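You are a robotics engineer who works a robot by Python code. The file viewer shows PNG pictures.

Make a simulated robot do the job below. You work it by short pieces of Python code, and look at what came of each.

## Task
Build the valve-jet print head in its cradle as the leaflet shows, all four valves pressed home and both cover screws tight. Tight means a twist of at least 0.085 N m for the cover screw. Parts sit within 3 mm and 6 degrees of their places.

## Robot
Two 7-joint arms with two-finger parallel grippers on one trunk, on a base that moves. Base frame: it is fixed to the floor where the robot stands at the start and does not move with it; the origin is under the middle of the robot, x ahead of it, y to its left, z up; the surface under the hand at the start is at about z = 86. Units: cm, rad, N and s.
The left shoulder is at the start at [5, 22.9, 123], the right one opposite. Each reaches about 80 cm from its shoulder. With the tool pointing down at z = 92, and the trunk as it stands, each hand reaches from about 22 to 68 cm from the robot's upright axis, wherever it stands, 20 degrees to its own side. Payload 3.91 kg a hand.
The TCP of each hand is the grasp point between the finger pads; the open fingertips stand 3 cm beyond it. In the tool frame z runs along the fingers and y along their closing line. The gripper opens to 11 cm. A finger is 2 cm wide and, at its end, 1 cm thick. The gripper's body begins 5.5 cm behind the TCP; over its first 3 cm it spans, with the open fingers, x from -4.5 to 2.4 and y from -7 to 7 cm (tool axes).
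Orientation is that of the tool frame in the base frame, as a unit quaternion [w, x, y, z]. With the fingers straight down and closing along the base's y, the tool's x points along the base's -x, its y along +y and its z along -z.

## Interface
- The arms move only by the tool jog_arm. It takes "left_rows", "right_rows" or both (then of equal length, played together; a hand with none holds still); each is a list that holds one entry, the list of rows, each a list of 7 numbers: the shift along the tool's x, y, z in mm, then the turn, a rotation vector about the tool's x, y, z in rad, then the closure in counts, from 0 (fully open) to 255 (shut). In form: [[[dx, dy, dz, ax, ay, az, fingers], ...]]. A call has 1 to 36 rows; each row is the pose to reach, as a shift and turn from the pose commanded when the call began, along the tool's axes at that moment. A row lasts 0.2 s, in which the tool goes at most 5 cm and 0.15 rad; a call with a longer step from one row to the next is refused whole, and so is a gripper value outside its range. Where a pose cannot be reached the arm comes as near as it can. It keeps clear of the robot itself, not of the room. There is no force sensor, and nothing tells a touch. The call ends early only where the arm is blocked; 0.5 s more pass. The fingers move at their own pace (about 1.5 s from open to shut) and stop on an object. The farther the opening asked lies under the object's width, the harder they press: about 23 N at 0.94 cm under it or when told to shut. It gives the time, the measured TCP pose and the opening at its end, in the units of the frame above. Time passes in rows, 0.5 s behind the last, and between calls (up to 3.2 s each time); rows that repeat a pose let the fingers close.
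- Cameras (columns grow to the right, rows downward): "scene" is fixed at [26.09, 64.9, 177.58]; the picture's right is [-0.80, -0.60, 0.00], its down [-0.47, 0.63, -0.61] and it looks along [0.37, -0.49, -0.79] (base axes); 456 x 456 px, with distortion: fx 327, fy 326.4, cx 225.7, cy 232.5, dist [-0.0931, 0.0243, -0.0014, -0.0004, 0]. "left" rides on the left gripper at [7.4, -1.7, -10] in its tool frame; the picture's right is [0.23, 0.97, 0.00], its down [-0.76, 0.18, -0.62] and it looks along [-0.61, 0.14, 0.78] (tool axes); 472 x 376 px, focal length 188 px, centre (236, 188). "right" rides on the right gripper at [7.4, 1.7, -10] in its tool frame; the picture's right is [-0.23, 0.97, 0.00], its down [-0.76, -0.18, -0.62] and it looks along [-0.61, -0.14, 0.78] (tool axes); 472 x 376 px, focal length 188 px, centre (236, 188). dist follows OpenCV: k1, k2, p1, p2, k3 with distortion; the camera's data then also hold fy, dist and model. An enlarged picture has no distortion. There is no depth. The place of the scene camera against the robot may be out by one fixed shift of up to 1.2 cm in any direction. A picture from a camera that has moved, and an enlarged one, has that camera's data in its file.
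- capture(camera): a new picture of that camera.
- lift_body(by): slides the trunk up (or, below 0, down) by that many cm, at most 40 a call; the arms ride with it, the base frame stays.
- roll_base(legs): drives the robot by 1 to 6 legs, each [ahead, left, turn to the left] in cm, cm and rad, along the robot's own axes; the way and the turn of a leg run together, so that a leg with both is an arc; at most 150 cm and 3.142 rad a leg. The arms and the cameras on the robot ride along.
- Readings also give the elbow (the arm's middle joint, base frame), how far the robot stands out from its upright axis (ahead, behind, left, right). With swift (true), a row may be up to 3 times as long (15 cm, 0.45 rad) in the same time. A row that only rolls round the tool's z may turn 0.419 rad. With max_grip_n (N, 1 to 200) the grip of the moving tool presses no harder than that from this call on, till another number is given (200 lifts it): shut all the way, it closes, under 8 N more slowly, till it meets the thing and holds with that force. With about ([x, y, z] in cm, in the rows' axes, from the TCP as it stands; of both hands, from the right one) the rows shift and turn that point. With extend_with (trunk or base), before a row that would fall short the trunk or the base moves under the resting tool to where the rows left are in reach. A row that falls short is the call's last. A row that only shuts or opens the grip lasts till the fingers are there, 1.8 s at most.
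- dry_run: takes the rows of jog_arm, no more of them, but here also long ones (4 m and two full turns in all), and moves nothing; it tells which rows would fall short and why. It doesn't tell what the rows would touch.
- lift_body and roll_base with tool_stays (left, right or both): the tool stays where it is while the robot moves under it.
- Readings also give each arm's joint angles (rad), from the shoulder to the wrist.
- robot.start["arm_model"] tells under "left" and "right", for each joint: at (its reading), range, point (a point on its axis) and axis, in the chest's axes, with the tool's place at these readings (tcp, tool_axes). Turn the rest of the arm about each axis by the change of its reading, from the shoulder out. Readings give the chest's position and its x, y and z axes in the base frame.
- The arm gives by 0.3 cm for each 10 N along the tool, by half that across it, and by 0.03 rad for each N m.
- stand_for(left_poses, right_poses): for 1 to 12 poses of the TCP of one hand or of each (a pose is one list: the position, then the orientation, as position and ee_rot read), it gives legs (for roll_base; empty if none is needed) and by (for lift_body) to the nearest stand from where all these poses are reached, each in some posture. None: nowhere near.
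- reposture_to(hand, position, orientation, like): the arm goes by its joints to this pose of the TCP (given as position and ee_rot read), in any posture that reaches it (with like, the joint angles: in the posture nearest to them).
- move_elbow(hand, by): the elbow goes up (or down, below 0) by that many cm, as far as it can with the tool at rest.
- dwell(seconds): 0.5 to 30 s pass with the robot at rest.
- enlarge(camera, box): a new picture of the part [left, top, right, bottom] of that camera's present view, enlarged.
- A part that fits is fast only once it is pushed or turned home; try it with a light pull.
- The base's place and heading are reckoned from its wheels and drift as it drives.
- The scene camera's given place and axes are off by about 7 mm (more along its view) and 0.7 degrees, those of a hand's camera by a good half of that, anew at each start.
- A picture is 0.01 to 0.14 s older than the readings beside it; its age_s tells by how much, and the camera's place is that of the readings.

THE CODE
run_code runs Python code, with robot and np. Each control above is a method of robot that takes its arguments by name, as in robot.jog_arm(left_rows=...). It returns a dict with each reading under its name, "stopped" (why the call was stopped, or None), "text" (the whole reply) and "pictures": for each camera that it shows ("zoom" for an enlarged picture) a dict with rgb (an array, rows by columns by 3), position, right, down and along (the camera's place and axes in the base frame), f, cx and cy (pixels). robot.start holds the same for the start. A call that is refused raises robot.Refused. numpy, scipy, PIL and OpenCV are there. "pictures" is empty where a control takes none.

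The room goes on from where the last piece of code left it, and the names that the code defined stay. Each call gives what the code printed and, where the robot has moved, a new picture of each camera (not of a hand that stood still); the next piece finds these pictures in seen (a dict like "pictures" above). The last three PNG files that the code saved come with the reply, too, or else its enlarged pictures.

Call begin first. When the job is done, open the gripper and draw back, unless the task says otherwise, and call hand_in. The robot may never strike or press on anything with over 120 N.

Request:
begin()

```text
The code runs in /workdir/runs/start0.
t: 0.0
left_position: [29.02, 49.74, 113.56]
left_ee_rot: [0.0, 0.001, 1.0, -0.001]
left_finger_gap: 10.99
left_joint angles: [1.518, -0.073, 1.21, 1.96, 1.48, 1.922, 1.246]
left_elbow: [35.93, 22.58, 121.99]
right_position: [39.61, -12.95, 114.44]
right_ee_rot: [0.0, 0.002, 1.0, 0.001]
right_finger_gap: 11.0
right_joint angles: [1.625, 0.663, -1.288, 1.957, -1.408, 1.843, -1.819]
right_elbow: [30.62, -40.59, 124.78]
trunk travel left (down, up): [-45.0, 5.3]
robot x, y, heading: [-0.17, -0.23, -0.0]
stands out: [44.1, 29.5, 56.8, 47.0]
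chest position: [0.12, -0.04, 123.03]
chest axes: [[1.0, 0.0, 0.0], [0.0, 1.0, 0.0], [0.0, 0.0, 1.0]]
at 0 s; pictures: scene, right, left
```

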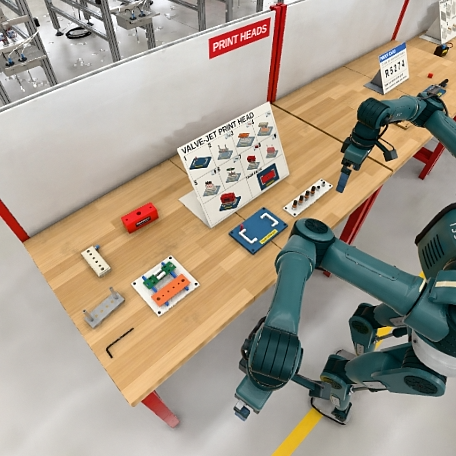

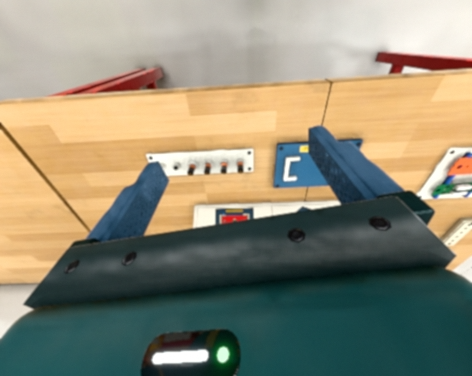

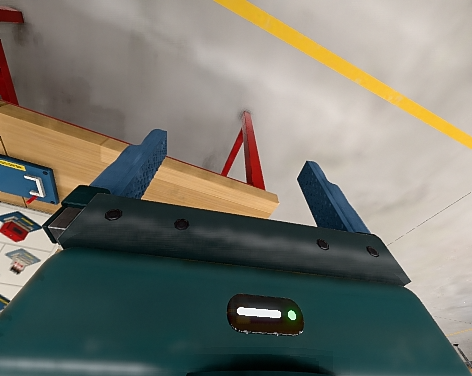

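```python
from PIL import Image
import cv2
def save(p,name,scale=1):
    im=Image.fromarray(p['rgb'].astype(np.uint8))
    if scale!=1: im=im.resize((int(im.width*scale),int(im.height*scale)),Image.LANCZOS)
    im.save(name)
r=robot.enlarge(camera='scene',box=[170,100,295,225]); save(r['pictures']['zoom'],'a.png',2)
print(r['pictures']['zoom']['rgb'].shape)
r=robot.enlarge(camera='scene',box=[70,190,215,365]); save(r['pictures']['zoom'],'b.png',2)
r=robot.enlarge(camera='scene',box=[220,165,345,265]); save(r['pictures']['zoom'],'c.png',2)
print({k:v for k,v in r['pictures']['zoom'].items() if k!='rgb'})
print(robot.start.keys())
print(robot.start['arm_model'])
```

```text
(456, 456, 3)
{'position': array([ 26.09,  64.9 , 177.58]), 'right': array([-0.7992, -0.6011,  0.    ]), 'down': array([-0.4741,  0.6302, -0.6149]), 'along': array([ 0.3696, -0.4914, -0.7886]), 'f': 1174.9, 'cx': 20.3, 'cy': 291.7, 'age_s': 0.032}
dict_keys(['stopped', 'text', 't', 'left_position', 'left_ee_rot', 'left_finger_gap', 'left_joint angles', 'left_elbow', 'right_position', 'right_ee_rot', 'right_finger_gap', 'right_joint angles', 'right_elbow', 'trunk travel left (down, up)', 'robot x, y, heading', 'stands out', 'chest position', 'chest axes', 'pictures', 'arm_model'])
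{'left': {'at': [1.51861, -0.07261, 1.20916, 1.96088, 1.48039, 1.92108, 1.24669], 'range': [[-1.15192, 2.96706], [-0.40143, 2.56563], [-2.56563, 2.56563], [0.03491, 2.51327], [-2.86234, 2.86234], [-2.00713, 2.00713], [-3.00197, 3.00197]], 'point': [[5.0, 16.46, 0.0], [5.0, 22.9, 0.0], [14.26, 22.23, -0.48], [36.05, 22.52, -0.92], [35.09, 31.64, 2.55], [28.99, 49.8, 9.55], [28.99, 49.8, 4.05]], 'axis': [[0.0, -1.0, 0.0], [0.0522, 0.0, 0.9986], [-0.996, 0.0725, 0.0521], [0.0232, -0.3528, 0.9354], [0.299, -0.8904, -0.3433], [-0.948, -0.3183, 0.0], [0.0, -0.0001, 1.0]], 'slides': [False, False, False, False, False, False, False], 'tcp': [28.99, 49.81, -9.45], 'tool_axes': [[-1.0, 0.0001, 0.0], [0.0001, 1.0, 0.0001], [0.0, 0.0001, -1.0]]}, 'right': {'at': [1.62473, 0.66375, -1.28875, 1.95582, -1.40796, 1.84394, -1.81811], 'range': [[-1.15192, 2.96706], [-0.40143, 2.56563], [-2.56563, 2.56563], [0.03491, 2.51327], [-2.86234, 2.86234], [-2.00713, 2.00713], [-3.00197, 3.00197]], 'point': [[5.0, -16.46, 0.0], [5.0, -22.9, 0.0], [12.31, -28.63, 0.39], [30.53, -40.49, 1.93], [34.71, -32.11, 4.85], [39.58, -13.08, 10.38], [39.58, -13.08, 4.88]], 'axis': [[0.0, -1.0, 0.0], [0.0538, 0.0, -0.9986], [0.7865, -0.6161, 0.0424], [-0.2229, -0.2192, 0.9499], [0.2384, 0.9325, 0.2712], [-0.9689, 0.2475, 0.0005], [-0.0001, 0.0016, -1.0]], 'slides': [False, False, False, False, False, False, False], 'tcp': [39.57, -13.05, -8.62], 'tool_axes': [[-1.0, 0.0028, 0.0001], [0.0028, 1.0, 0.0016], [-0.0001, 0.0016, -1.0]]}}
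at 0 s; pictures: a.png, b.png, c.png
```

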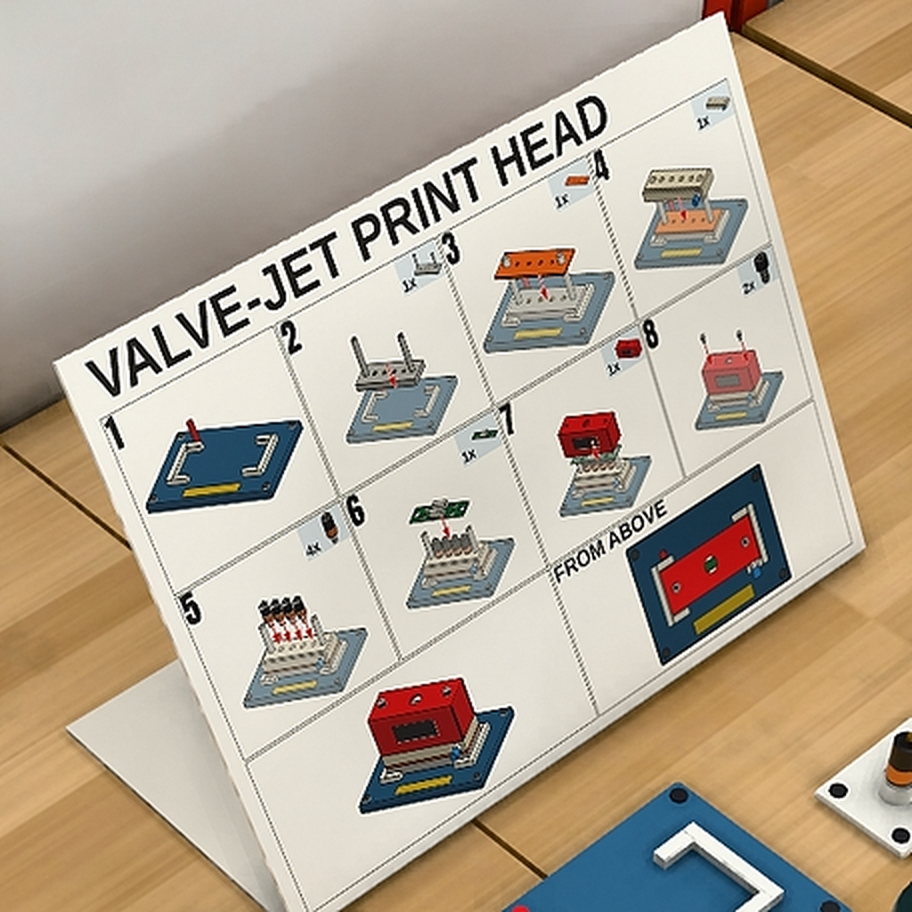

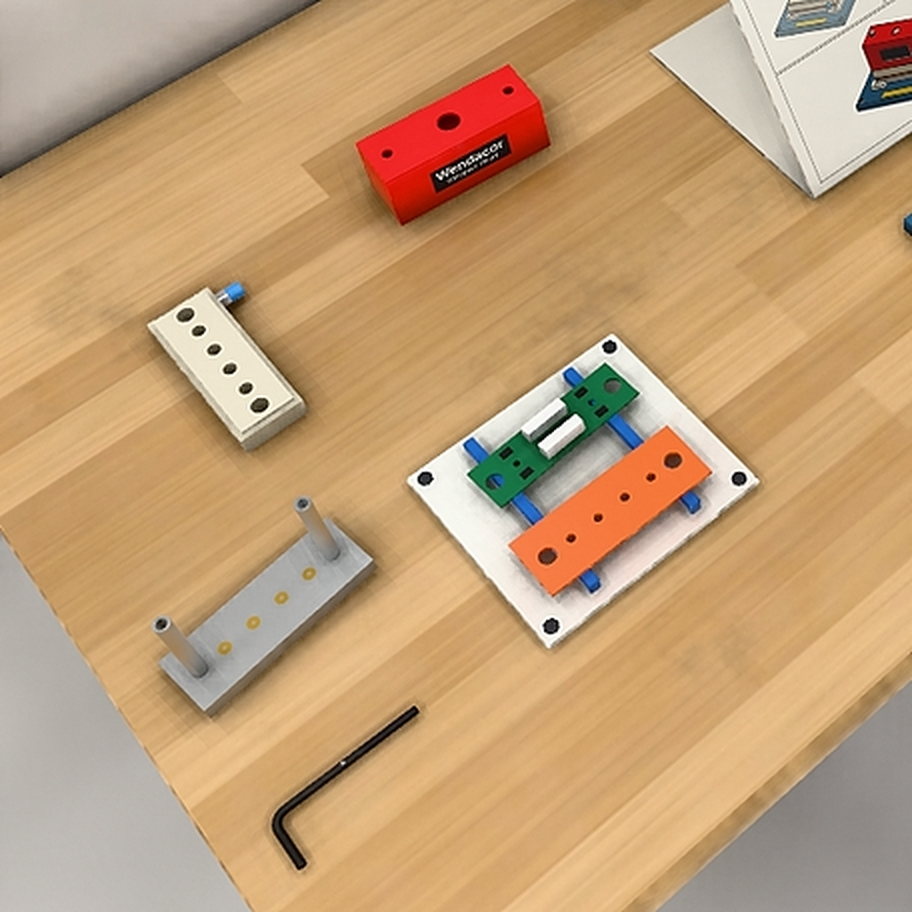

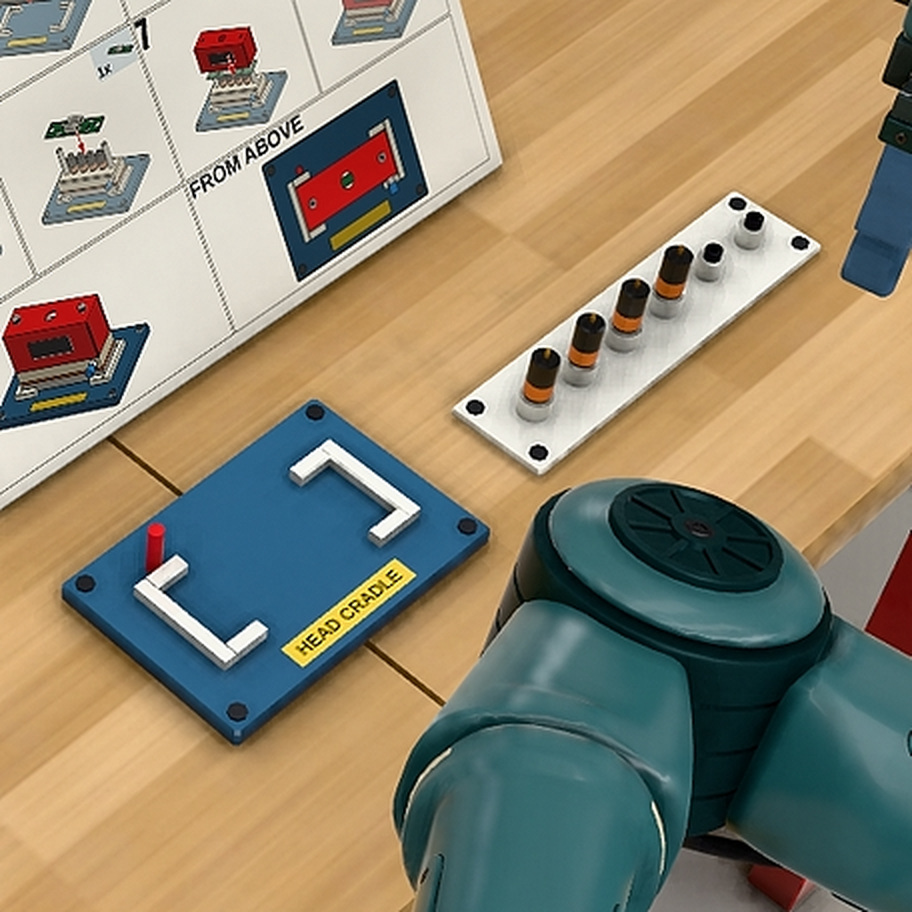

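```python
def zoom(cam,box,name=None,scale=2):
    r=robot.enlarge(camera=cam,box=[int(b) for b in box]); p=r['pictures']['zoom']
    if name: save(p,name,scale)
    return p
zoom('scene',[180,130,240,190],'a.png')
zoom('scene',[225,108,285,168],'b.png')
zoom('scene',[195,160,255,220],'c.png')
```

```text
at 0 s; pictures: a.png, b.png, c.png
```

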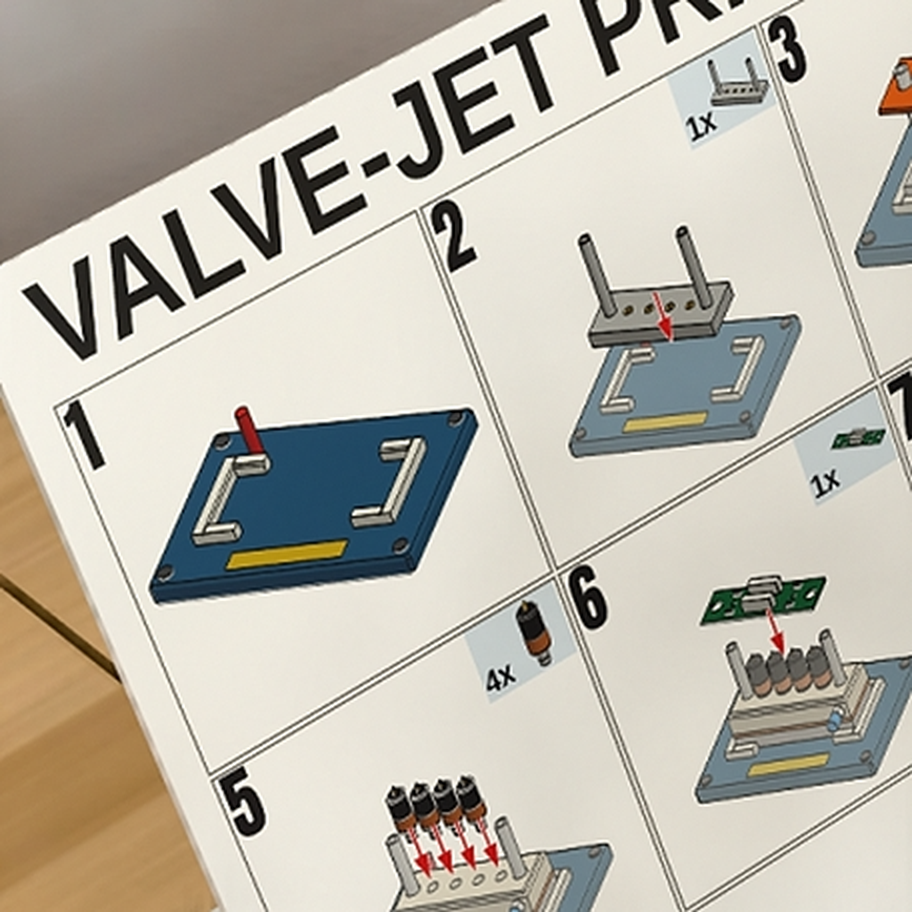

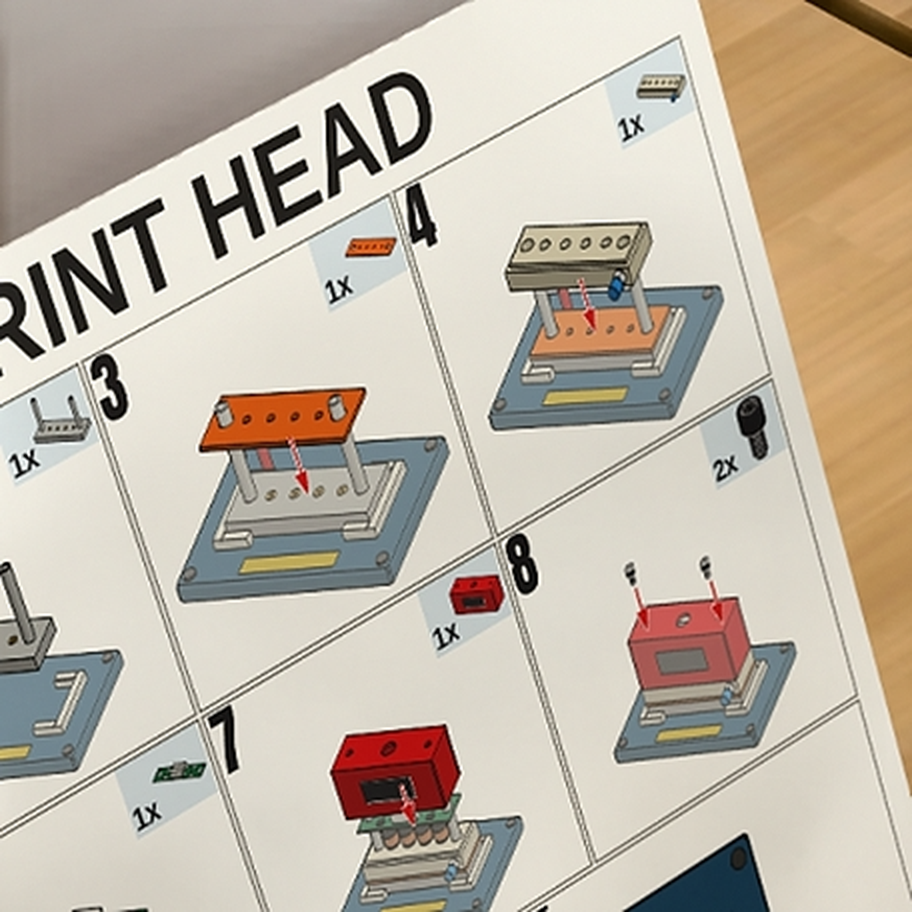

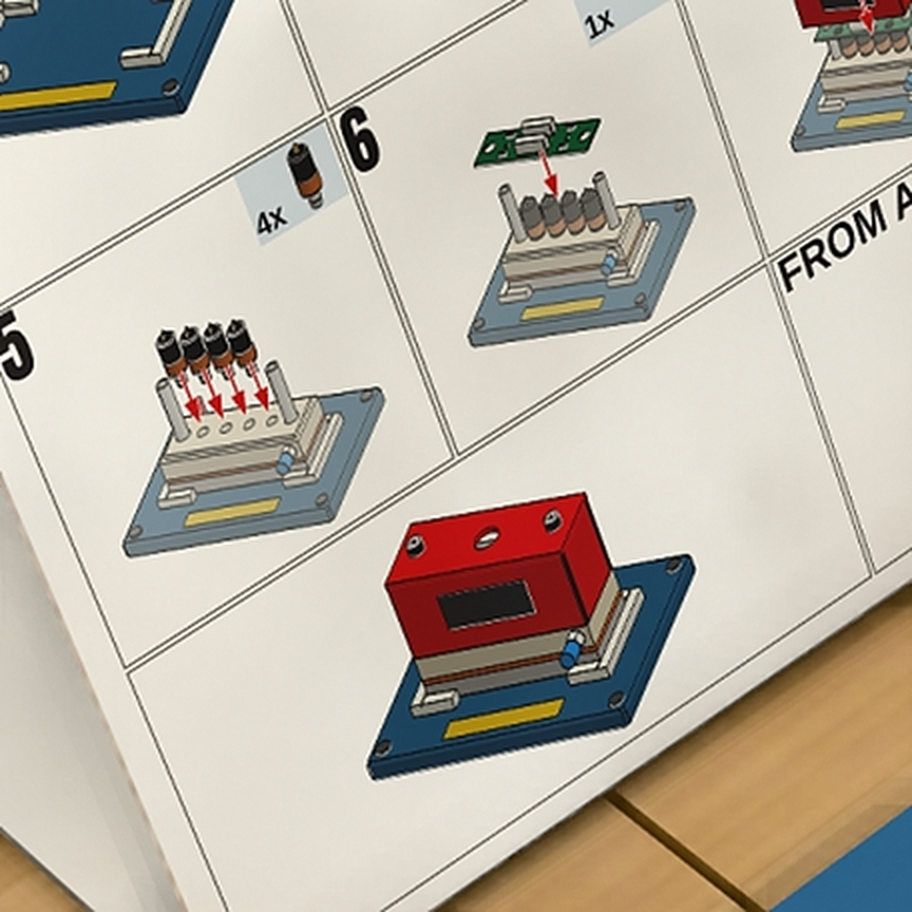

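```python
zoom('scene',[235,135,295,195],'a.png')
zoom('scene',[245,155,285,195],'b.png')
zoom('scene',[212,182,247,217],'c.png')
```

```text
at 0 s; pictures: a.png, b.png, c.png
```

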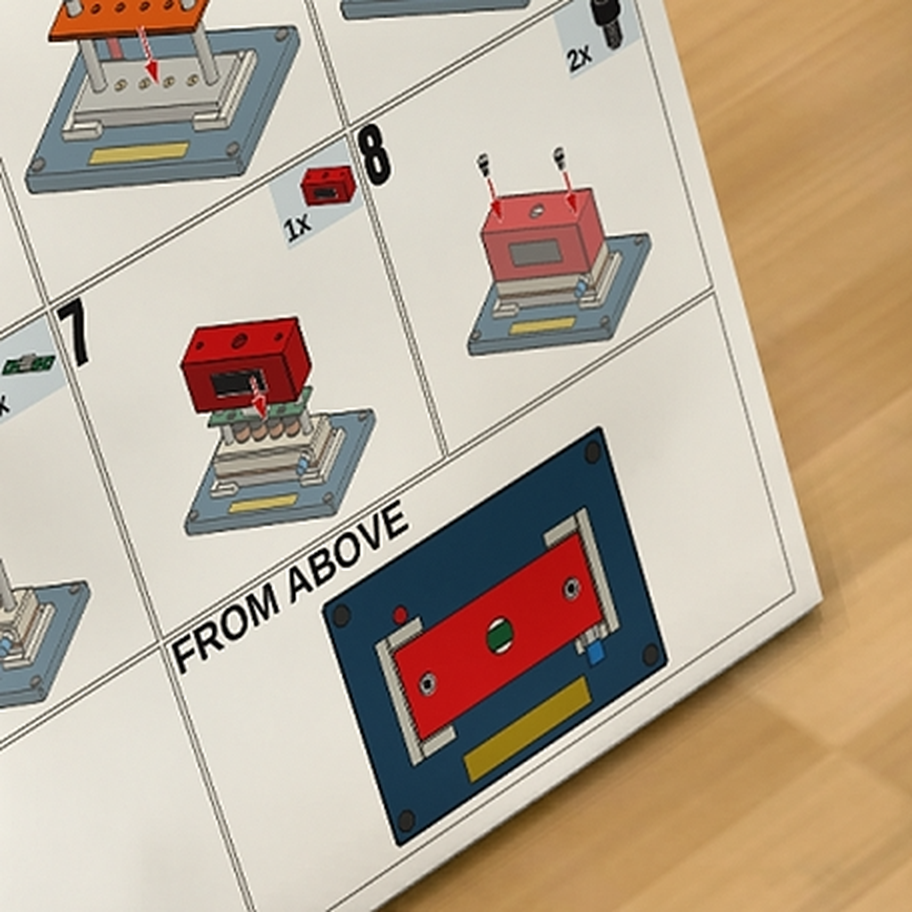

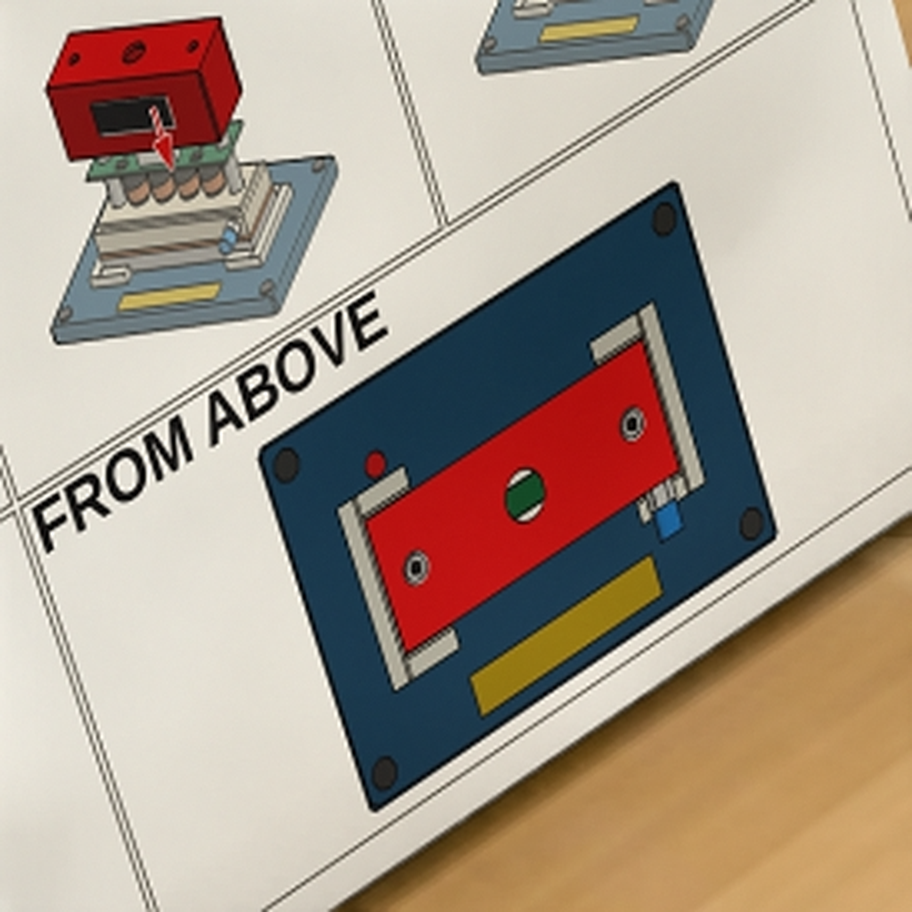

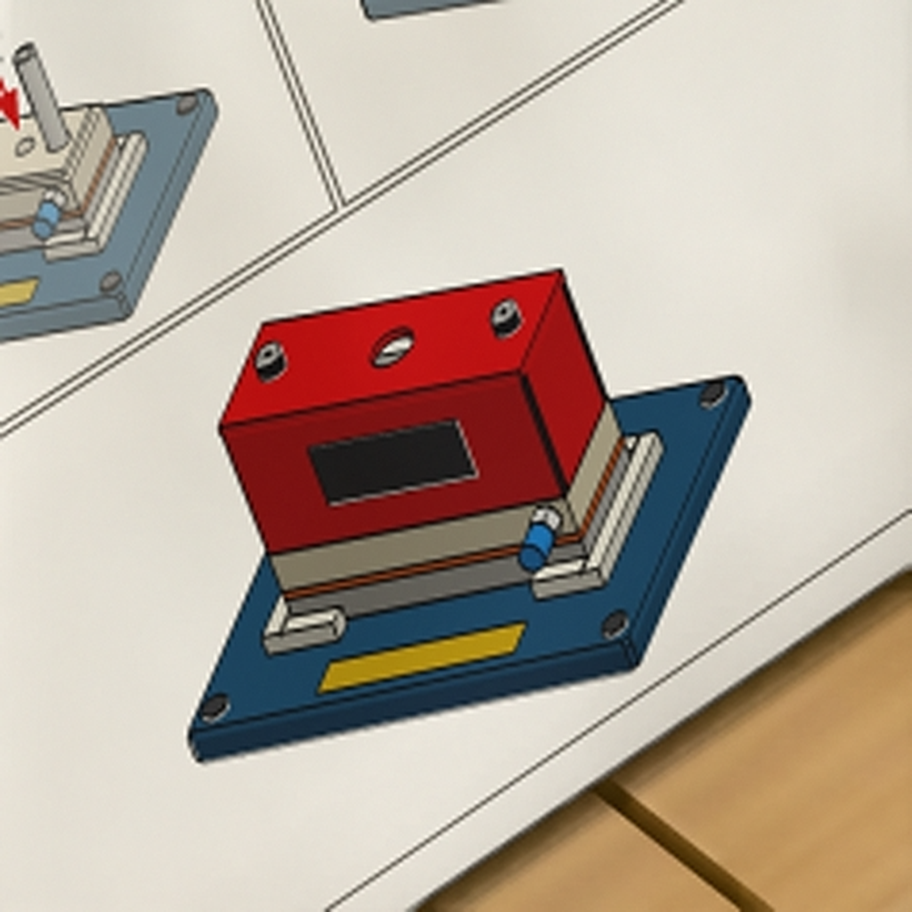

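```python
from scipy.spatial.transform import Rotation as Rot
np.set_printoptions(precision=3,suppress=True,linewidth=150)
def ray(p,u,v):
    d=np.array(p['along'])+np.array(p['right'])*(u-p['cx'])/p['f']+np.array(p['down'])*(v-p['cy'])/p['f']
    return np.array(p['position']),d/np.linalg.norm(d)
def onz(p,u,v,z):
    o,d=ray(p,u,v); return o+d*(z-o[2])/d[2]
def proj(p,X):
    X=np.atleast_2d(X)-np.array(p['position'])
    z=X@np.array(p['along'])
    return np.stack([p['cx']+p['f']*(X@np.array(p['right']))/z,p['cy']+p['f']*(X@np.array(p['down']))/z],-1)
pb=zoom('scene',[70,190,215,365]); pc=zoom('scene',[220,165,345,265]); pa=zoom('scene',[170,100,295,225])
def P(p,u,v,z,s=2): return onz(p,(u+.5)/s-.5,(v+.5)/s-.5,z)
for n,u,v,z in [('plate post1 base',198,672,87),('plate post2 base',330,555,87),('plate c',210,716,86),('plate c',375,568,86),('man h1',185,315,88),('man h2',260,405,88),('cover h1',387,153,90.5),('cover h2',508,90,90.5),('gasket h1',547,556,88),('gasket h2',673,460,88),('pcb h1',494,482,88),('pcb h2',613,385,88),('key long end',415,710,86.2),('key bend',275,822,86.2),('key short end',302,866,86.2),('table edge',240,912,86),('table edge',0,520,86),('table front',640,905,86),('table front',912,660,86),('leaflet',815,197,86)]:
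    print(n,P(pb,u,v,z))
for n,u,v,z in [('cr',85,583,87),('cr',314,411,87),('cr',467,526,87),('cr',237,711,87),('v1',537,410,87.5),('v4',667,305,87.5),('s1',712,255,88),('s2',753,220,88),('leaflet',500,168,86)]:
    print(n,P(pc,u,v,z))
print(robot.start['text'])
```

```text
plate post1 base [80.445 58.729 87.   ]
plate post2 base [80.033 49.215 87.   ]
plate c [78.378 59.938 86.   ]
plate c [77.788 47.984 86.   ]
man h1 [100.408  43.468  88.   ]
man h2 [90.984 45.047 88.   ]
cover h1 [98.196 26.93  90.5  ]
cover h2 [95.711 17.685 90.5  ]
gasket h1 [69.062 41.667 88.   ]
gasket h2 [67.397 32.276 88.   ]
pcb h1 [75.157 40.035 88.   ]
pcb h2 [74.104 30.484 88.   ]
key long end [69.186 52.681 86.2  ]
key bend [70.627 61.662 86.2  ]
key short end [67.629 62.333 86.2  ]
table edge [68.511 65.89  86.   ]
table edge [98.736 59.703 86.   ]
table front [51.766 52.85  86.   ]
table front [48.322 33.134 86.   ]
leaflet [74.438  9.436 86.   ]
cr [66.861  7.122 87.   ]
cr [64.068 -9.135 87.   ]
cr [53.778 -7.227 87.   ]
cr [56.655  8.975 87.   ]
v1 [ 54.702 -15.7    87.5  ]
v4 [ 52.901 -26.526  87.5  ]
s1 [ 52.584 -30.889  88.   ]
s2 [ 52.044 -34.723  88.   ]
leaflet [ 66.161 -32.145  86.   ]
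t: 0.0
left_position: [29.02, 49.74, 113.56]
left_ee_rot: [0.0, 0.001, 1.0, -0.001]
left_finger_gap: 10.99
left_joint angles: [1.518, -0.073, 1.21, 1.96, 1.48, 1.922, 1.246]
left_elbow: [35.93, 22.58, 121.99]
right_position: [39.61, -12.95, 114.44]
right_ee_rot: [0.0, 0.002, 1.0, 0.001]
right_finger_gap: 11.0
right_joint angles: [1.625, 0.663, -1.288, 1.957, -1.408, 1.843, -1.819]
right_elbow: [30.62, -40.59, 124.78]
trunk travel left (down, up): [-45.0, 5.3]
robot x, y, heading: [-0.17, -0.23, -0.0]
stands out: [44.1, 29.5, 56.8, 47.0]
chest position: [0.12, -0.04, 123.03]
chest axes: [[1.0, 0.0, 0.0], [0.0, 1.0, 0.0], [0.0, 0.0, 1.0]]
at 0 s; pictures: 011_zoom.png, 012_zoom.png, 013_zoom.png
```

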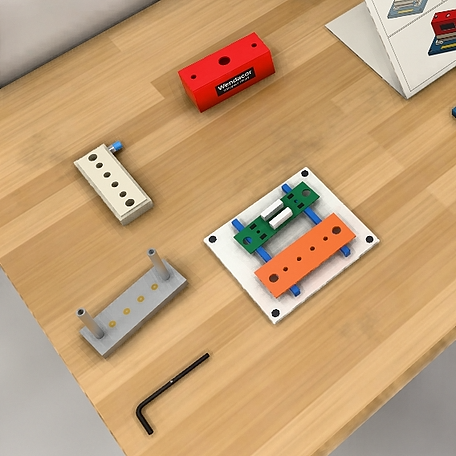

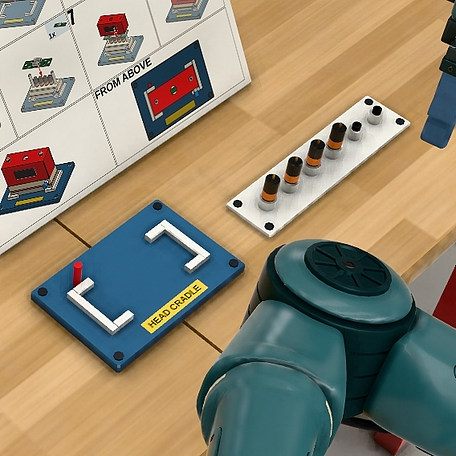

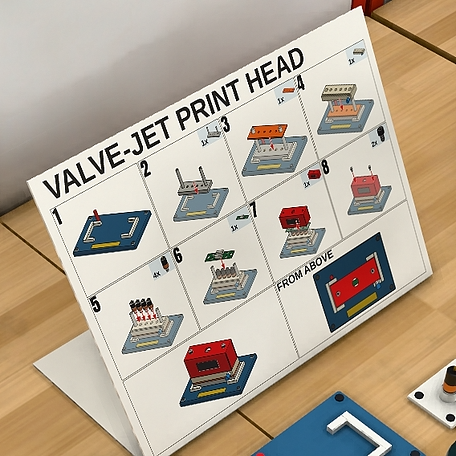

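```python
zoom('scene',[226,180,456,456],'a.png')
zoom('scene',[100,260,330,456],'b.png')
def Rdown(yaw):
    # tool down; yaw=0: tool x -> -X, y -> +Y
    return Rot.from_euler('z',yaw)*Rot.from_matrix(np.array([[-1,0,0],[0,1,0],[0,0,-1.]]))
def q(R):
    x,y,z,w=R.as_quat(); return [float(w),float(x),float(y),float(z)]
def pose(p,R): return [float(a) for a in p]+q(R)
for nm,p,yaw in [('cover',[97,22,91],75),('cover',[97,22,91],-105),('man',[95.7,44.2,89],-10),('plate',[80,54,89],-92),('plate',[80,54,89],88),('cr',[60.3,0,90],-100),('cr',[60.3,0,90],80)]:
    for h in ['left','right']:
        try:
            r=robot.stand_for(**{h+'_poses':[pose(p,Rdown(np.radians(yaw)))]})
            print(nm,yaw,h,r['text'])
        except Exception as e: print(nm,h,e)
```

```text
cover 75 left legs: [[22.5, 15.0, 0.0], [0.0, 0.0, -1.047]]
by: -10.0
cover 75 right legs: [[22.5, 22.5, 0.0], [0.0, 0.0, 1.047]]
by: -10.0
cover -105 left legs: [[22.5, 15.0, 0.0], [0.0, 0.0, -1.047]]
by: -10.0
cover -105 right legs: [[22.5, 22.5, 0.0], [0.0, 0.0, 1.047]]
by: -10.0
man -10 left legs: [[30.0, 30.0, 0.0], [0.0, 0.0, -0.524]]
by: -10.0
man -10 right legs: [[60.0, 97.5, 0.0]]
by: 0.0
plate -92 left legs: [[30.0, 22.5, 0.0]]
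by: -10.0
plate -92 right legs: [[22.5, 52.5, 0.0], [0.0, 0.0, 0.524]]
by: 0.0
plate 88 left legs: [[30.0, 22.5, 0.0]]
by: -10.0
plate 88 right legs: [[22.5, 52.5, 0.0], [0.0, 0.0, 0.524]]
by: 0.0
cr -100 left legs: [[15.0, 0.0, 0.0]]
by: 0.0
cr -100 right legs: [[15.0, 0.0, 0.0]]
by: 0.0
cr 80 left legs: [[15.0, 0.0, 0.0]]
by: 0.0
cr 80 right legs: [[15.0, 0.0, 0.0]]
by: 0.0
at 0 s; pictures: scene, a.png, b.png
```

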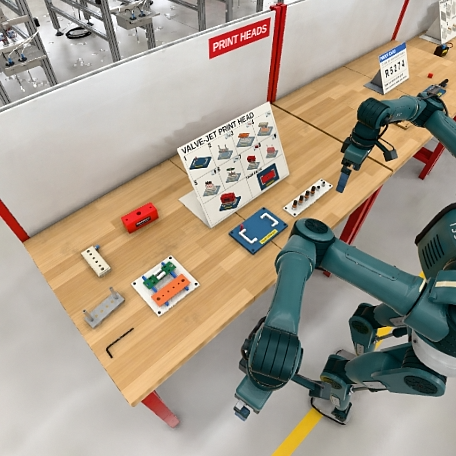

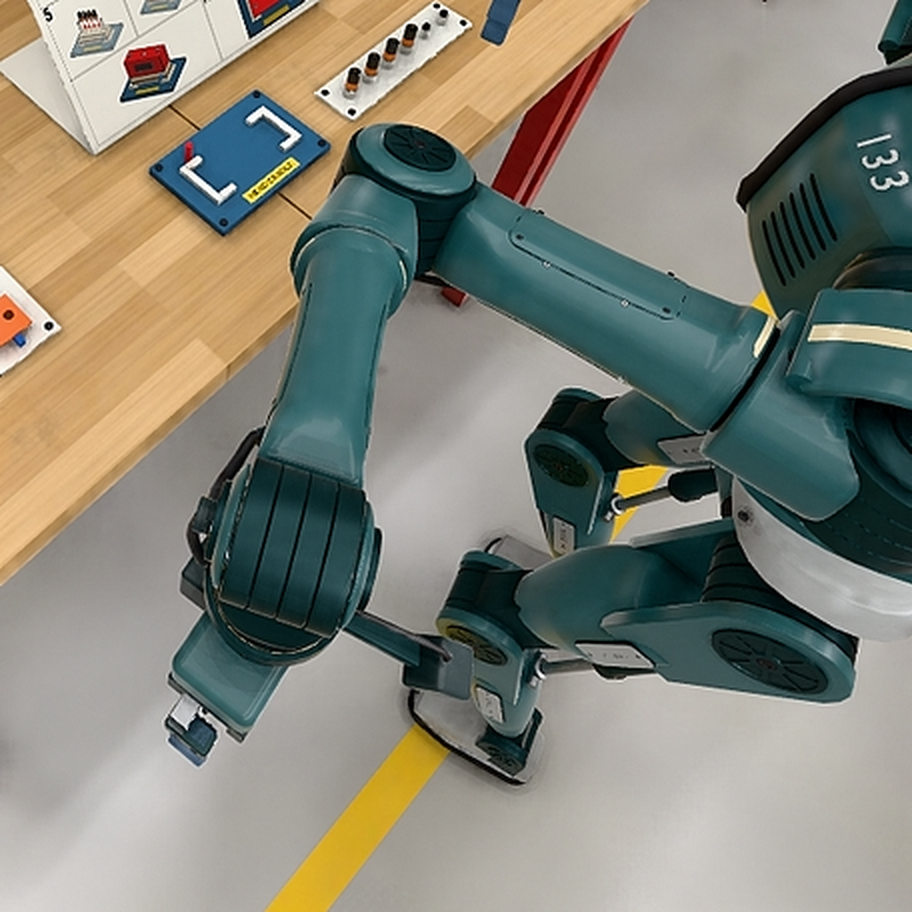

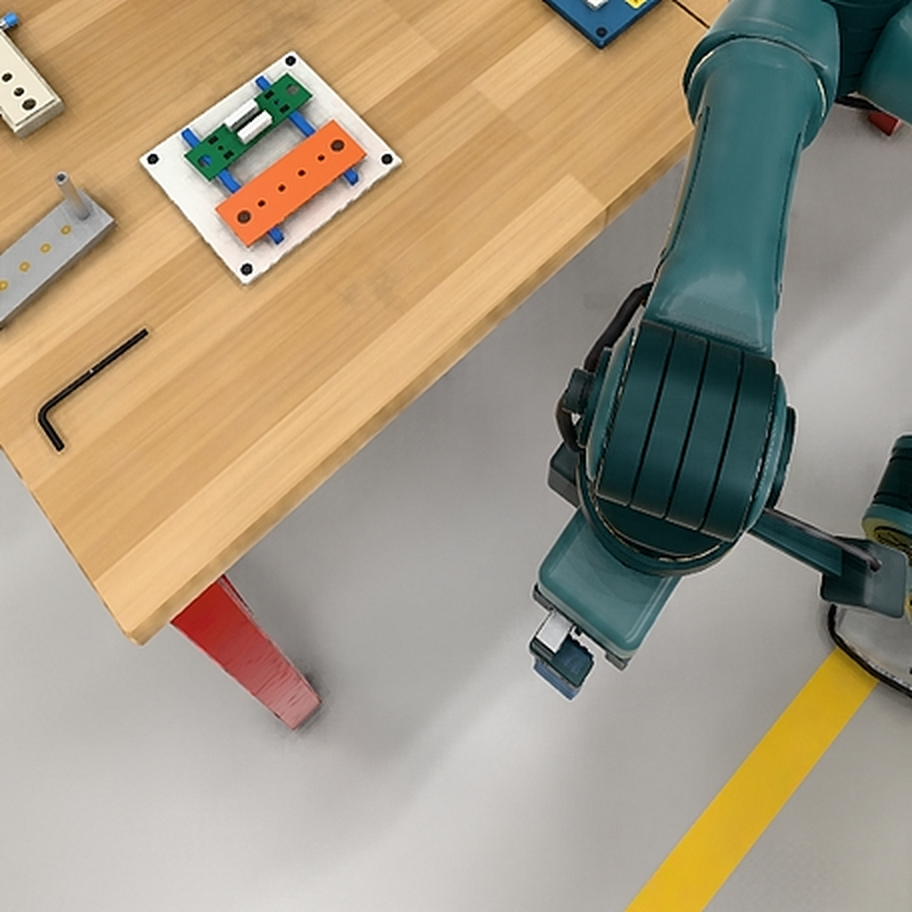

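```python
import time
p1=zoom('scene',[226,180,456,456]); p2=zoom('scene',[100,260,330,456])
TH=np.radians(-9.9); U=np.array([np.cos(TH),np.sin(TH),0]); V=np.array([-np.sin(TH),np.cos(TH),0])
def uv(p): return np.array([p@U,p@V,p[2]])
def fuv(u,v,z): return u*U+v*V+np.array([0,0,z])
print('leg mid',uv(P(p1,455,303,0)),'leg left',uv(P(p2,300,728,0)))
print('toe L',P(p1,410,700,0),'toe R',P(p1,490,545,0),'heel L',P(p1,525,782,0))
# knees by symmetry
for z in range(30,70,5): print(z,P(p1,480,640,z),P(p1,565,462,z))
L=[pose([97,22,92],Rdown(np.radians(-105))),pose([95.7,44.2,89.5],Rdown(np.radians(-10))),pose([80,54,89],Rdown(np.radians(-92))),pose([60.3,0,90],Rdown(np.radians(-100))),pose([60.3,0,104],Rdown(np.radians(-100))),pose([97,22,100],Rdown(np.radians(-105)))]
Rr=[pose([60.3,0,94],Rdown(np.radians(80))),pose([52,-34.7,90],Rdown(np.radians(80)))]
print(robot.stand_for(left_poses=L,right_poses=Rr)['text'])
```

```text
leg mid [ 46.322 -49.206   0.   ] leg left [45.189 73.403  0.   ]
toe L [10.528 14.2    0.   ] toe R [ 10.737 -15.886   0.   ] heel L [-8.705 13.735  0.   ]
30 [ 8.956 10.403 30.   ] [  9.526 -20.589  30.   ]
35 [ 9.536 12.249 35.   ] [ 10.088 -17.693  35.   ]
40 [10.117 14.095 40.   ] [ 10.649 -14.796  40.   ]
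45 [10.697 15.942 45.   ] [ 11.21 -11.9   45.  ]
50 [11.278 17.788 50.   ] [11.771 -9.003 50.   ]
55 [11.858 19.634 55.   ] [12.332 -6.107 55.   ]
60 [12.439 21.481 60.   ] [12.893 -3.211 60.   ]
65 [13.019 23.327 65.   ] [13.455 -0.314 65.   ]
legs: None
by: None
at 0 s; pictures: scene, 031_zoom.png, 032_zoom.png
```

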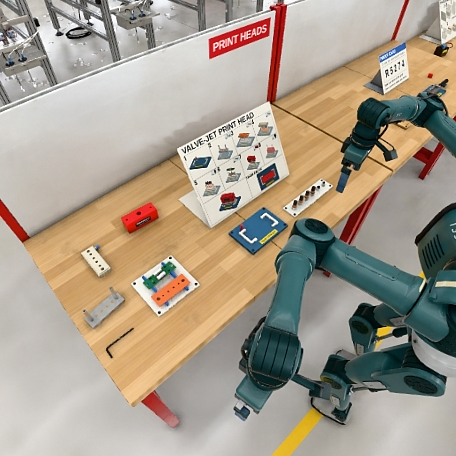

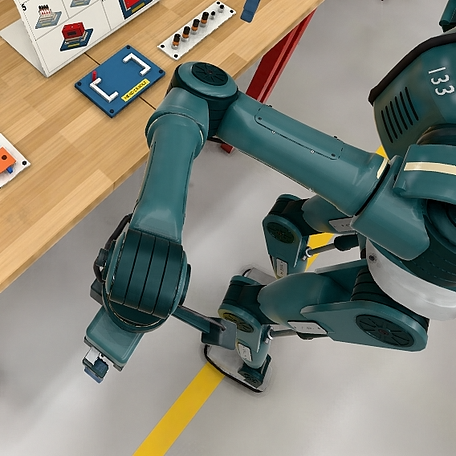

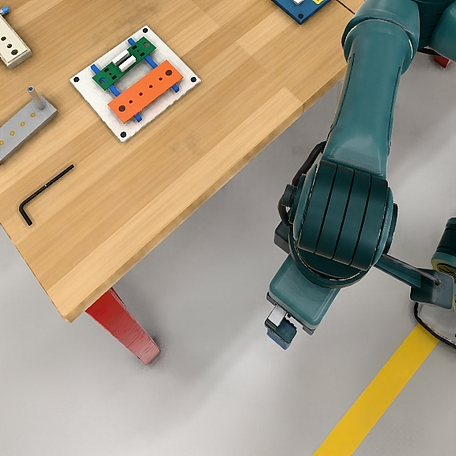

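```python
from scipy.optimize import least_squares
AM=robot.start['arm_model']
def fk(h,qj,allp=False):
    m=AM[h]; R=np.eye(3); t=np.zeros(3); pts=[]
    for i in range(7):
        a=np.array(m['axis'][i]); a=a/np.linalg.norm(a); p=np.array(m['point'][i])
        pts.append(R@p+t)
        Ri=Rot.from_rotvec(a*(qj[i]-m['at'][i])).as_matrix()
        t=R@(p-Ri@p)+t; R=R@Ri
    P_=R@np.array(m['tcp'])+t; RR=R@np.array(m['tool_axes']).T
    return (P_,RR,pts) if allp else (P_,RR)
def ik(h,p,R,q0,chest,w=0.02):
    # chest=(pos,heading)
    Rc=Rot.from_euler('z',chest[1]).as_matrix()
    pl=Rc.T@(np.array(p)-chest[0]); Rl=Rc.T@R.as_matrix()
    rg=np.array(AM[h]['range'])
    def f(x):
        a,b=fk(h,x); return np.r_[a-pl,20*Rot.from_matrix(b@Rl.T).as_rotvec(),w*(x-q0)]
    s=least_squares(f,np.clip(q0,rg[:,0]+.03,rg[:,1]-.03),bounds=(rg[:,0]+.02,rg[:,1]-.02))
    return s.x,np.linalg.norm(s.fun[:6])
qL=np.array(AM['left']['at']); qR=np.array(AM['right']['at'])
D=np.radians
for (u,v,hd,z) in [(22,24,-25,120),(23,24,-25,115),(24,30,-20,117)]:
    ch=(fuv(u,v,z),TH+D(hd)); print('stand',u,v,hd,z)
    for nm,p,yaws in [('cover',[97,22,92],[-105,75]),('cover up',[97,22,102],[-105,75]),('man',[95.7,44.2,89.5],[-10,170]),('plate',[80,54,89],[-92,88]),('gasket',[68,37,90],[-100,80]),('cr',[60.3,0,90],[-100,80]),('cr up',[60.3,0,104],[-100,80])]:
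        for y in yaws:
            q0=qL.copy(); q0[6]=0
            best=min([ik('left',p,Rdown(D(y)),np.r_[q0[:6],j],ch) for j in (-2,0,2)],key=lambda a:round(a[1],1))
            print('  L',nm,y,best[0],round(best[1],2))
    for nm,p,yaws in [('cr',[60.3,0,94],[-100,80]),('screw',[52,-34.7,90],[-100,80])]:
        for y in yaws:
            best=min([ik('right',p,Rdown(D(y)),np.r_[qR[:6],j],ch) for j in (-2,0,2)],key=lambda a:round(a[1],1))
            print('  R',nm,y,best[0],round(best[1],2))
```

```text
stand 22 24 -25 120
  L cover -105 [ 1.383 -0.097  1.533  0.919  1.732  1.472  1.091] 0.0
  L cover 75 [ 1.335 -0.092  1.431  0.918  1.828  1.52  -2.039] 0.0
  L cover up -105 [ 1.523 -0.117  1.435  0.978  1.684  1.652  1.065] 0.0
  L cover up 75 [ 1.486 -0.11   1.359  0.977  1.755  1.69  -2.07 ] 0.0
  L man -10 [1.328 0.225 1.642 1.065 1.771 1.443 2.266] 0.0
  L man 170 [ 1.303  0.224  1.605  1.064  1.812  1.468 -0.871] 0.0
  L plate -92 [1.353 0.197 1.804 1.715 1.813 1.418 0.189] 0.0
  L plate 88 [ 1.09   0.161  1.615  1.714  2.037  1.671 -2.858] 0.0
  L gasket -100 [ 1.682 -0.381  2.128  2.346  1.873  1.135  0.003] 0.0
  L gasket 80 [ 2.059 -0.057  2.442  2.345  1.782  0.647  2.982] 0.0
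  L cr -100 [ 1.297 -0.381  2.546  0.055  0.623  1.77   2.366] 15.18
  L cr 80 [ 1.297 -0.381  2.546  0.055  0.622  1.77  -0.775] 15.17
  L cr up -100 [ 1.593 -0.381  2.546  0.055  0.745  1.987  2.384] 16.86
  L cr up 80 [ 1.593 -0.381  2.546  0.055  0.744  1.987 -0.758] 16.85
  R cr -100 [ 1.278  0.169 -1.468  1.662 -1.854  1.647 -0.538] 0.0
  R cr 80 [ 1.143  0.144 -1.318  1.661 -1.985  1.778  2.555] 0.0
  R screw -100 [ 1.27   0.818 -1.454  1.389 -1.754  1.432 -1.433] 0.0
  R screw 80 [ 1.228  0.813 -1.387  1.389 -1.789  1.462  1.703] 0.0
stand 23 24 -25 115
  L cover -105 [ 1.448 -0.154  1.485  1.044  1.709  1.567  1.033] 0.0
  L cover 75 [ 1.397 -0.147  1.387  1.043  1.798  1.619 -2.098] 0.0
  L cover up -105 [ 1.588 -0.141  1.378  1.03   1.657  1.747  1.035] 0.0
  L cover up 75 [ 1.558 -0.134  1.318  1.029  1.714  1.779 -2.102] 0.0
  L man -10 [1.401 0.184 1.573 1.186 1.737 1.535 2.203] 0.0
  L man 170 [ 1.377  0.185  1.541  1.186  1.772  1.559 -0.934] 0.0
  L plate -92 [1.4   0.184 1.687 1.801 1.754 1.528 0.146] 0.0
  L plate 88 [ 1.179  0.174  1.546  1.8    1.93   1.744 -2.934] 0.0
  L gasket -100 [ 1.008 -0.381  1.366  2.39   1.952  1.987  0.119] 2.28
  L gasket 80 [2.454 0.159 2.505 2.461 1.571 0.286 2.982] 0.65
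  L cr -100 [ 1.395 -0.381  2.546  0.055  0.683  1.896  2.373] 16.7
  L cr 80 [ 1.395 -0.381  2.546  0.055  0.683  1.896 -0.769] 16.69
  L cr up -100 [ 1.698 -0.381  2.546  0.055  0.803  1.987  2.397] 17.88
  L cr up 80 [ 1.698 -0.381  2.546  0.055  0.803  1.987 -0.745] 17.87
  R cr -100 [ 1.392  0.186 -1.444  1.731 -1.73   1.689 -0.481] 0.0
  R cr 80 [ 1.304  0.17  -1.351  1.73  -1.808  1.778  2.642] 0.0
  R screw -100 [ 1.347  0.875 -1.428  1.481 -1.71   1.529 -1.407] 0.0
  R screw 80 [ 1.314  0.871 -1.377  1.481 -1.734  1.551  1.732] 0.0
stand 24 30 -20 117
  L cover -105 [ 1.422 -0.294  1.474  0.894  1.715  1.523  1.234] 0.0
  L cover 75 [ 1.384 -0.288  1.383  0.893  1.794  1.561 -1.9  ] 0.0
  L cover up -105 [ 1.568 -0.297  1.4    0.91   1.678  1.703  1.225] 0.0
  L cover up 75 [ 1.539 -0.29   1.332  0.908  1.738  1.732 -1.912] 0.0
  L man -10 [ 1.375 -0.071  1.565  1.246  1.754  1.501  2.307] 0.0
  L man 170 [ 1.348 -0.07   1.525  1.246  1.791  1.528 -0.829] 0.0
  L plate -92 [ 1.388 -0.129  1.71   1.921  1.798  1.482  0.244] 0.0
  L plate 88 [ 1.132 -0.137  1.488  1.92   1.977  1.732 -2.816] 0.0
  L gasket -100 [ 2.173 -0.381  2.546  2.4    1.657  0.741  0.147] 1.37
  L gasket 80 [ 2.141 -0.381  2.546  2.485  1.929  0.782  2.982] 2.78
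  L cr -100 [ 1.356 -0.381  2.546  0.055  0.872  1.746  2.267] 16.36
  L cr 80 [ 1.356 -0.381  2.546  0.055  0.872  1.746 -0.875] 16.34
  L cr up -100 [ 1.666 -0.381  2.546  0.055  0.991  1.987  2.353] 17.22
  L cr up 80 [ 1.666 -0.381  2.546  0.055  0.99   1.987 -0.788] 17.21
  R cr -100 [ 1.32   0.477 -1.416  1.894 -1.77   1.676 -0.529] 0.0
  R cr 80 [ 1.223  0.458 -1.305  1.893 -1.837  1.765  2.591] 0.0
  R screw -100 [ 1.308  1.057 -1.442  1.409 -1.682  1.45  -1.567] 0.0
  R screw 80 [ 1.286  1.055 -1.41   1.409 -1.695  1.462  1.573] 0.0
at 0 s; pictures: none, as the robot has not moved
```

```python
for (u,v,hd,z) in [(22,24,-25,120),(23,22,-20,118),(21,20,-30,118)]:
    ch=(fuv(u,v,z),TH+D(hd)); print('stand',u,v,hd,z)
    for nm,p,yaws in [('cover',[97,22,92],[-105,75]),('cover up',[97,22,102],[-105,75]),('man',[95.7,44.2,89.5],[-10,170]),('plate',[80,54,89],[-92,88]),('gasket',[68,37,90],[-100,80]),('key',[70,57,89],[-100,80]),('cr',[60.3,0,90],[-100,80]),('cr up',[60.3,0,104],[-100,80])]:
        for y in yaws:
            best=min([ik('left',p,Rdown(D(y)),np.r_[qR[:6],j],ch) for j in (-2,0,2)],key=lambda a:round(a[1],1))
            print('  L',nm,y,best[0],round(best[1],2))
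    for nm,p,yaws in [('cr',[60.3,0,94],[-100,80]),('screw',[52,-34.7,90],[-100,80])]:
        for y in yaws:
            best=min([ik('right',p,Rdown(D(y)),np.r_[qR[:6],j],ch) for j in (-2,0,2)],key=lambda a:round(a[1],1))
            print('  R',nm,y,best[0],round(best[1],2))
```

```text
stand 22 24 -25 120
  L cover -105 [ 1.344  0.803 -1.45   0.919 -1.67   1.441  2.031] 0.0
  L cover 75 [ 1.335  0.802 -1.431  0.918 -1.682  1.447 -1.112] 0.0
  L cover up -105 [ 1.517  0.836 -1.422  0.978 -1.662  1.64   2.054] 0.0
  L cover up 75 [ 1.508  0.834 -1.405  0.976 -1.673  1.646 -1.089] 0.0
  L man -10 [ 1.219  1.268 -1.481  1.064 -1.542  1.305 -2.919] 0.0
  L man 170 [ 1.222  1.268 -1.486  1.064 -1.54   1.304  0.222] 0.0
  L plate -92 [-0.755  2.371 -0.78   1.715 -2.842 -0.427 -2.302] 0.0
  L plate 88 [ 1.352  1.848 -1.804  1.714 -1.574  1.123 -1.137] 0.0
  L gasket -100 [ 1.279  1.736 -1.767  2.346 -1.89   1.197  2.671] 0.0
  L gasket 80 [ 1.305  1.737 -1.79   2.345 -1.89   1.201 -0.472] 0.0
  L key -100 [-0.45   2.293 -1.079  1.998 -2.842 -0.221 -2.682] 0.0
  L key 80 [ 1.449  2.181 -1.934  1.998 -1.706  1.121 -1.301] 0.0
  L cr -100 [ 1.332  0.383 -1.65   1.792 -1.825  1.458 -2.845] 0.0
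  L cr 80 [ 1.055  0.362 -1.331  1.792 -2.033  1.708  0.202] 0.0
  L cr up -100 [ 1.52   0.386 -1.418  1.853 -1.58   1.712 -2.816] 0.0
  L cr up 80 [ 1.508  0.385 -1.406  1.852 -1.587  1.723  0.325] 0.0
  R cr -100 [ 1.278  0.169 -1.468  1.662 -1.854  1.647 -0.538] 0.0
  R cr 80 [ 1.143  0.144 -1.318  1.661 -1.985  1.778  2.555] 0.0
  R screw -100 [ 1.27   0.818 -1.454  1.389 -1.754  1.432 -1.433] 0.0
  R screw 80 [ 1.228  0.813 -1.387  1.389 -1.789  1.462  1.703] 0.0
stand 23 22 -20 118
  L cover -105 [ 1.39   0.72  -1.454  0.89  -1.675  1.484  1.997] 0.0
  L cover 75 [ 1.382  0.719 -1.434  0.889 -1.688  1.49  -1.146] 0.0
  L cover up -105 [ 1.562  0.736 -1.429  0.921 -1.659  1.675  2.011] 0.0
  L cover up 75 [ 1.554  0.735 -1.412  0.919 -1.671  1.68  -1.132] 0.0
  L man -10 [ 1.276  1.181 -1.455  1.026 -1.585  1.378 -2.954] 0.0
  L man 170 [ 1.274  1.181 -1.452  1.026 -1.586  1.379  0.187] 0.0
  L plate -92 [-0.776  2.459 -0.739  1.692 -2.842 -0.491 -2.303] 0.0
  L plate 88 [ 1.356  1.777 -1.721  1.691 -1.57   1.207 -1.174] 0.0
  L gasket -100 [ 1.306  1.698 -1.695  2.344 -1.824  1.273  2.6  ] 0.0
  L gasket 80 [ 1.321  1.698 -1.709  2.343 -1.825  1.275 -0.542] 0.0
  L key -100 [-0.508  2.385 -1.     1.981 -2.842 -0.293 -2.676] 0.0
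  L key 80 [ 1.448  2.109 -1.849  1.981 -1.669  1.194 -1.342] 0.0
  L cr -100 [ 1.362  0.334 -1.632  1.825 -1.795  1.496 -2.86 ] 0.0
  L cr 80 [ 1.102  0.314 -1.348  1.825 -1.99   1.739  0.2  ] 0.0
  L cr up -100 [ 1.549  0.325 -1.388  1.855 -1.541  1.746 -2.834] 0.0
  L cr up 80 [ 1.589  0.331 -1.43   1.855 -1.513  1.706  0.305] 0.0
  R cr -100 [ 1.3    0.235 -1.442  1.781 -1.817  1.686 -0.404] 0.0
  R cr 80 [ 1.162  0.207 -1.297  1.78  -1.935  1.82   2.695] 0.0
  R screw -100 [ 1.274  1.001 -1.444  1.605 -1.734  1.452 -1.315] 0.0
  R screw 80 [ 1.235  0.998 -1.39   1.604 -1.755  1.474  1.823] 0.0
stand 21 20 -30 118
  L cover -105 [ 1.349  1.026 -1.435  1.001 -1.638  1.463  1.976] 0.0
  L cover 75 [ 1.342  1.025 -1.423  0.999 -1.644  1.467 -1.167] 0.0
  L cover up -105 [ 1.539  1.042 -1.401  1.028 -1.659  1.684  1.985] 0.0
  L cover up 75 [ 1.53   1.041 -1.385  1.027 -1.667  1.689 -1.157] 0.0
  L man -10 [ 0.934  1.427 -1.142  1.054 -1.571  1.34  -2.982] 0.92
  L man 170 [ 1.246  1.414 -1.526  0.986 -1.458  1.313  0.078] 0.0
  L plate -92 [-0.606  2.265 -1.018  1.605 -2.842 -0.547 -2.391] 0.0
  L plate 88 [ 1.444  2.003 -1.83   1.604 -1.527  1.195 -1.323] 0.0
  L gasket -100 [-0.521  2.546 -0.789  2.334 -2.842 -0.04  -2.296] 0.05
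  L gasket 80 [ 1.44   2.035 -1.851  2.333 -1.81   1.245 -0.72 ] 0.0
  L key -100 [-0.271  2.253 -1.362  1.872 -2.842 -0.371 -2.768] 0.0
  L key 80 [ 1.523  2.344 -1.89   1.871 -1.646  1.224 -1.514] 0.0
  L cr -100 [ 1.338  0.638 -1.608  2.    -1.815  1.49  -2.815] 0.0
  L cr 80 [ 1.073  0.613 -1.306  2.    -1.953  1.701  0.258] 0.0
  L cr up -100 [ 1.52   0.627 -1.345  2.032 -1.52   1.765 -2.786] 0.0
  L cr up 80 [ 1.58   0.637 -1.412  2.031 -1.491  1.714  0.352] 0.0
  R cr -100 [ 1.349 -0.061 -1.496  1.492 -1.799  1.64  -0.556] 0.0
  R cr 80 [ 1.241 -0.076 -1.381  1.491 -1.922  1.748  2.553] 0.0
  R screw -100 [ 1.318  0.632 -1.457  1.368 -1.763  1.494 -1.361] 0.0
  R screw 80 [ 1.272  0.625 -1.381  1.368 -1.809  1.533  1.773] 0.0
at 0 s; pictures: none, as the robot has not moved
```

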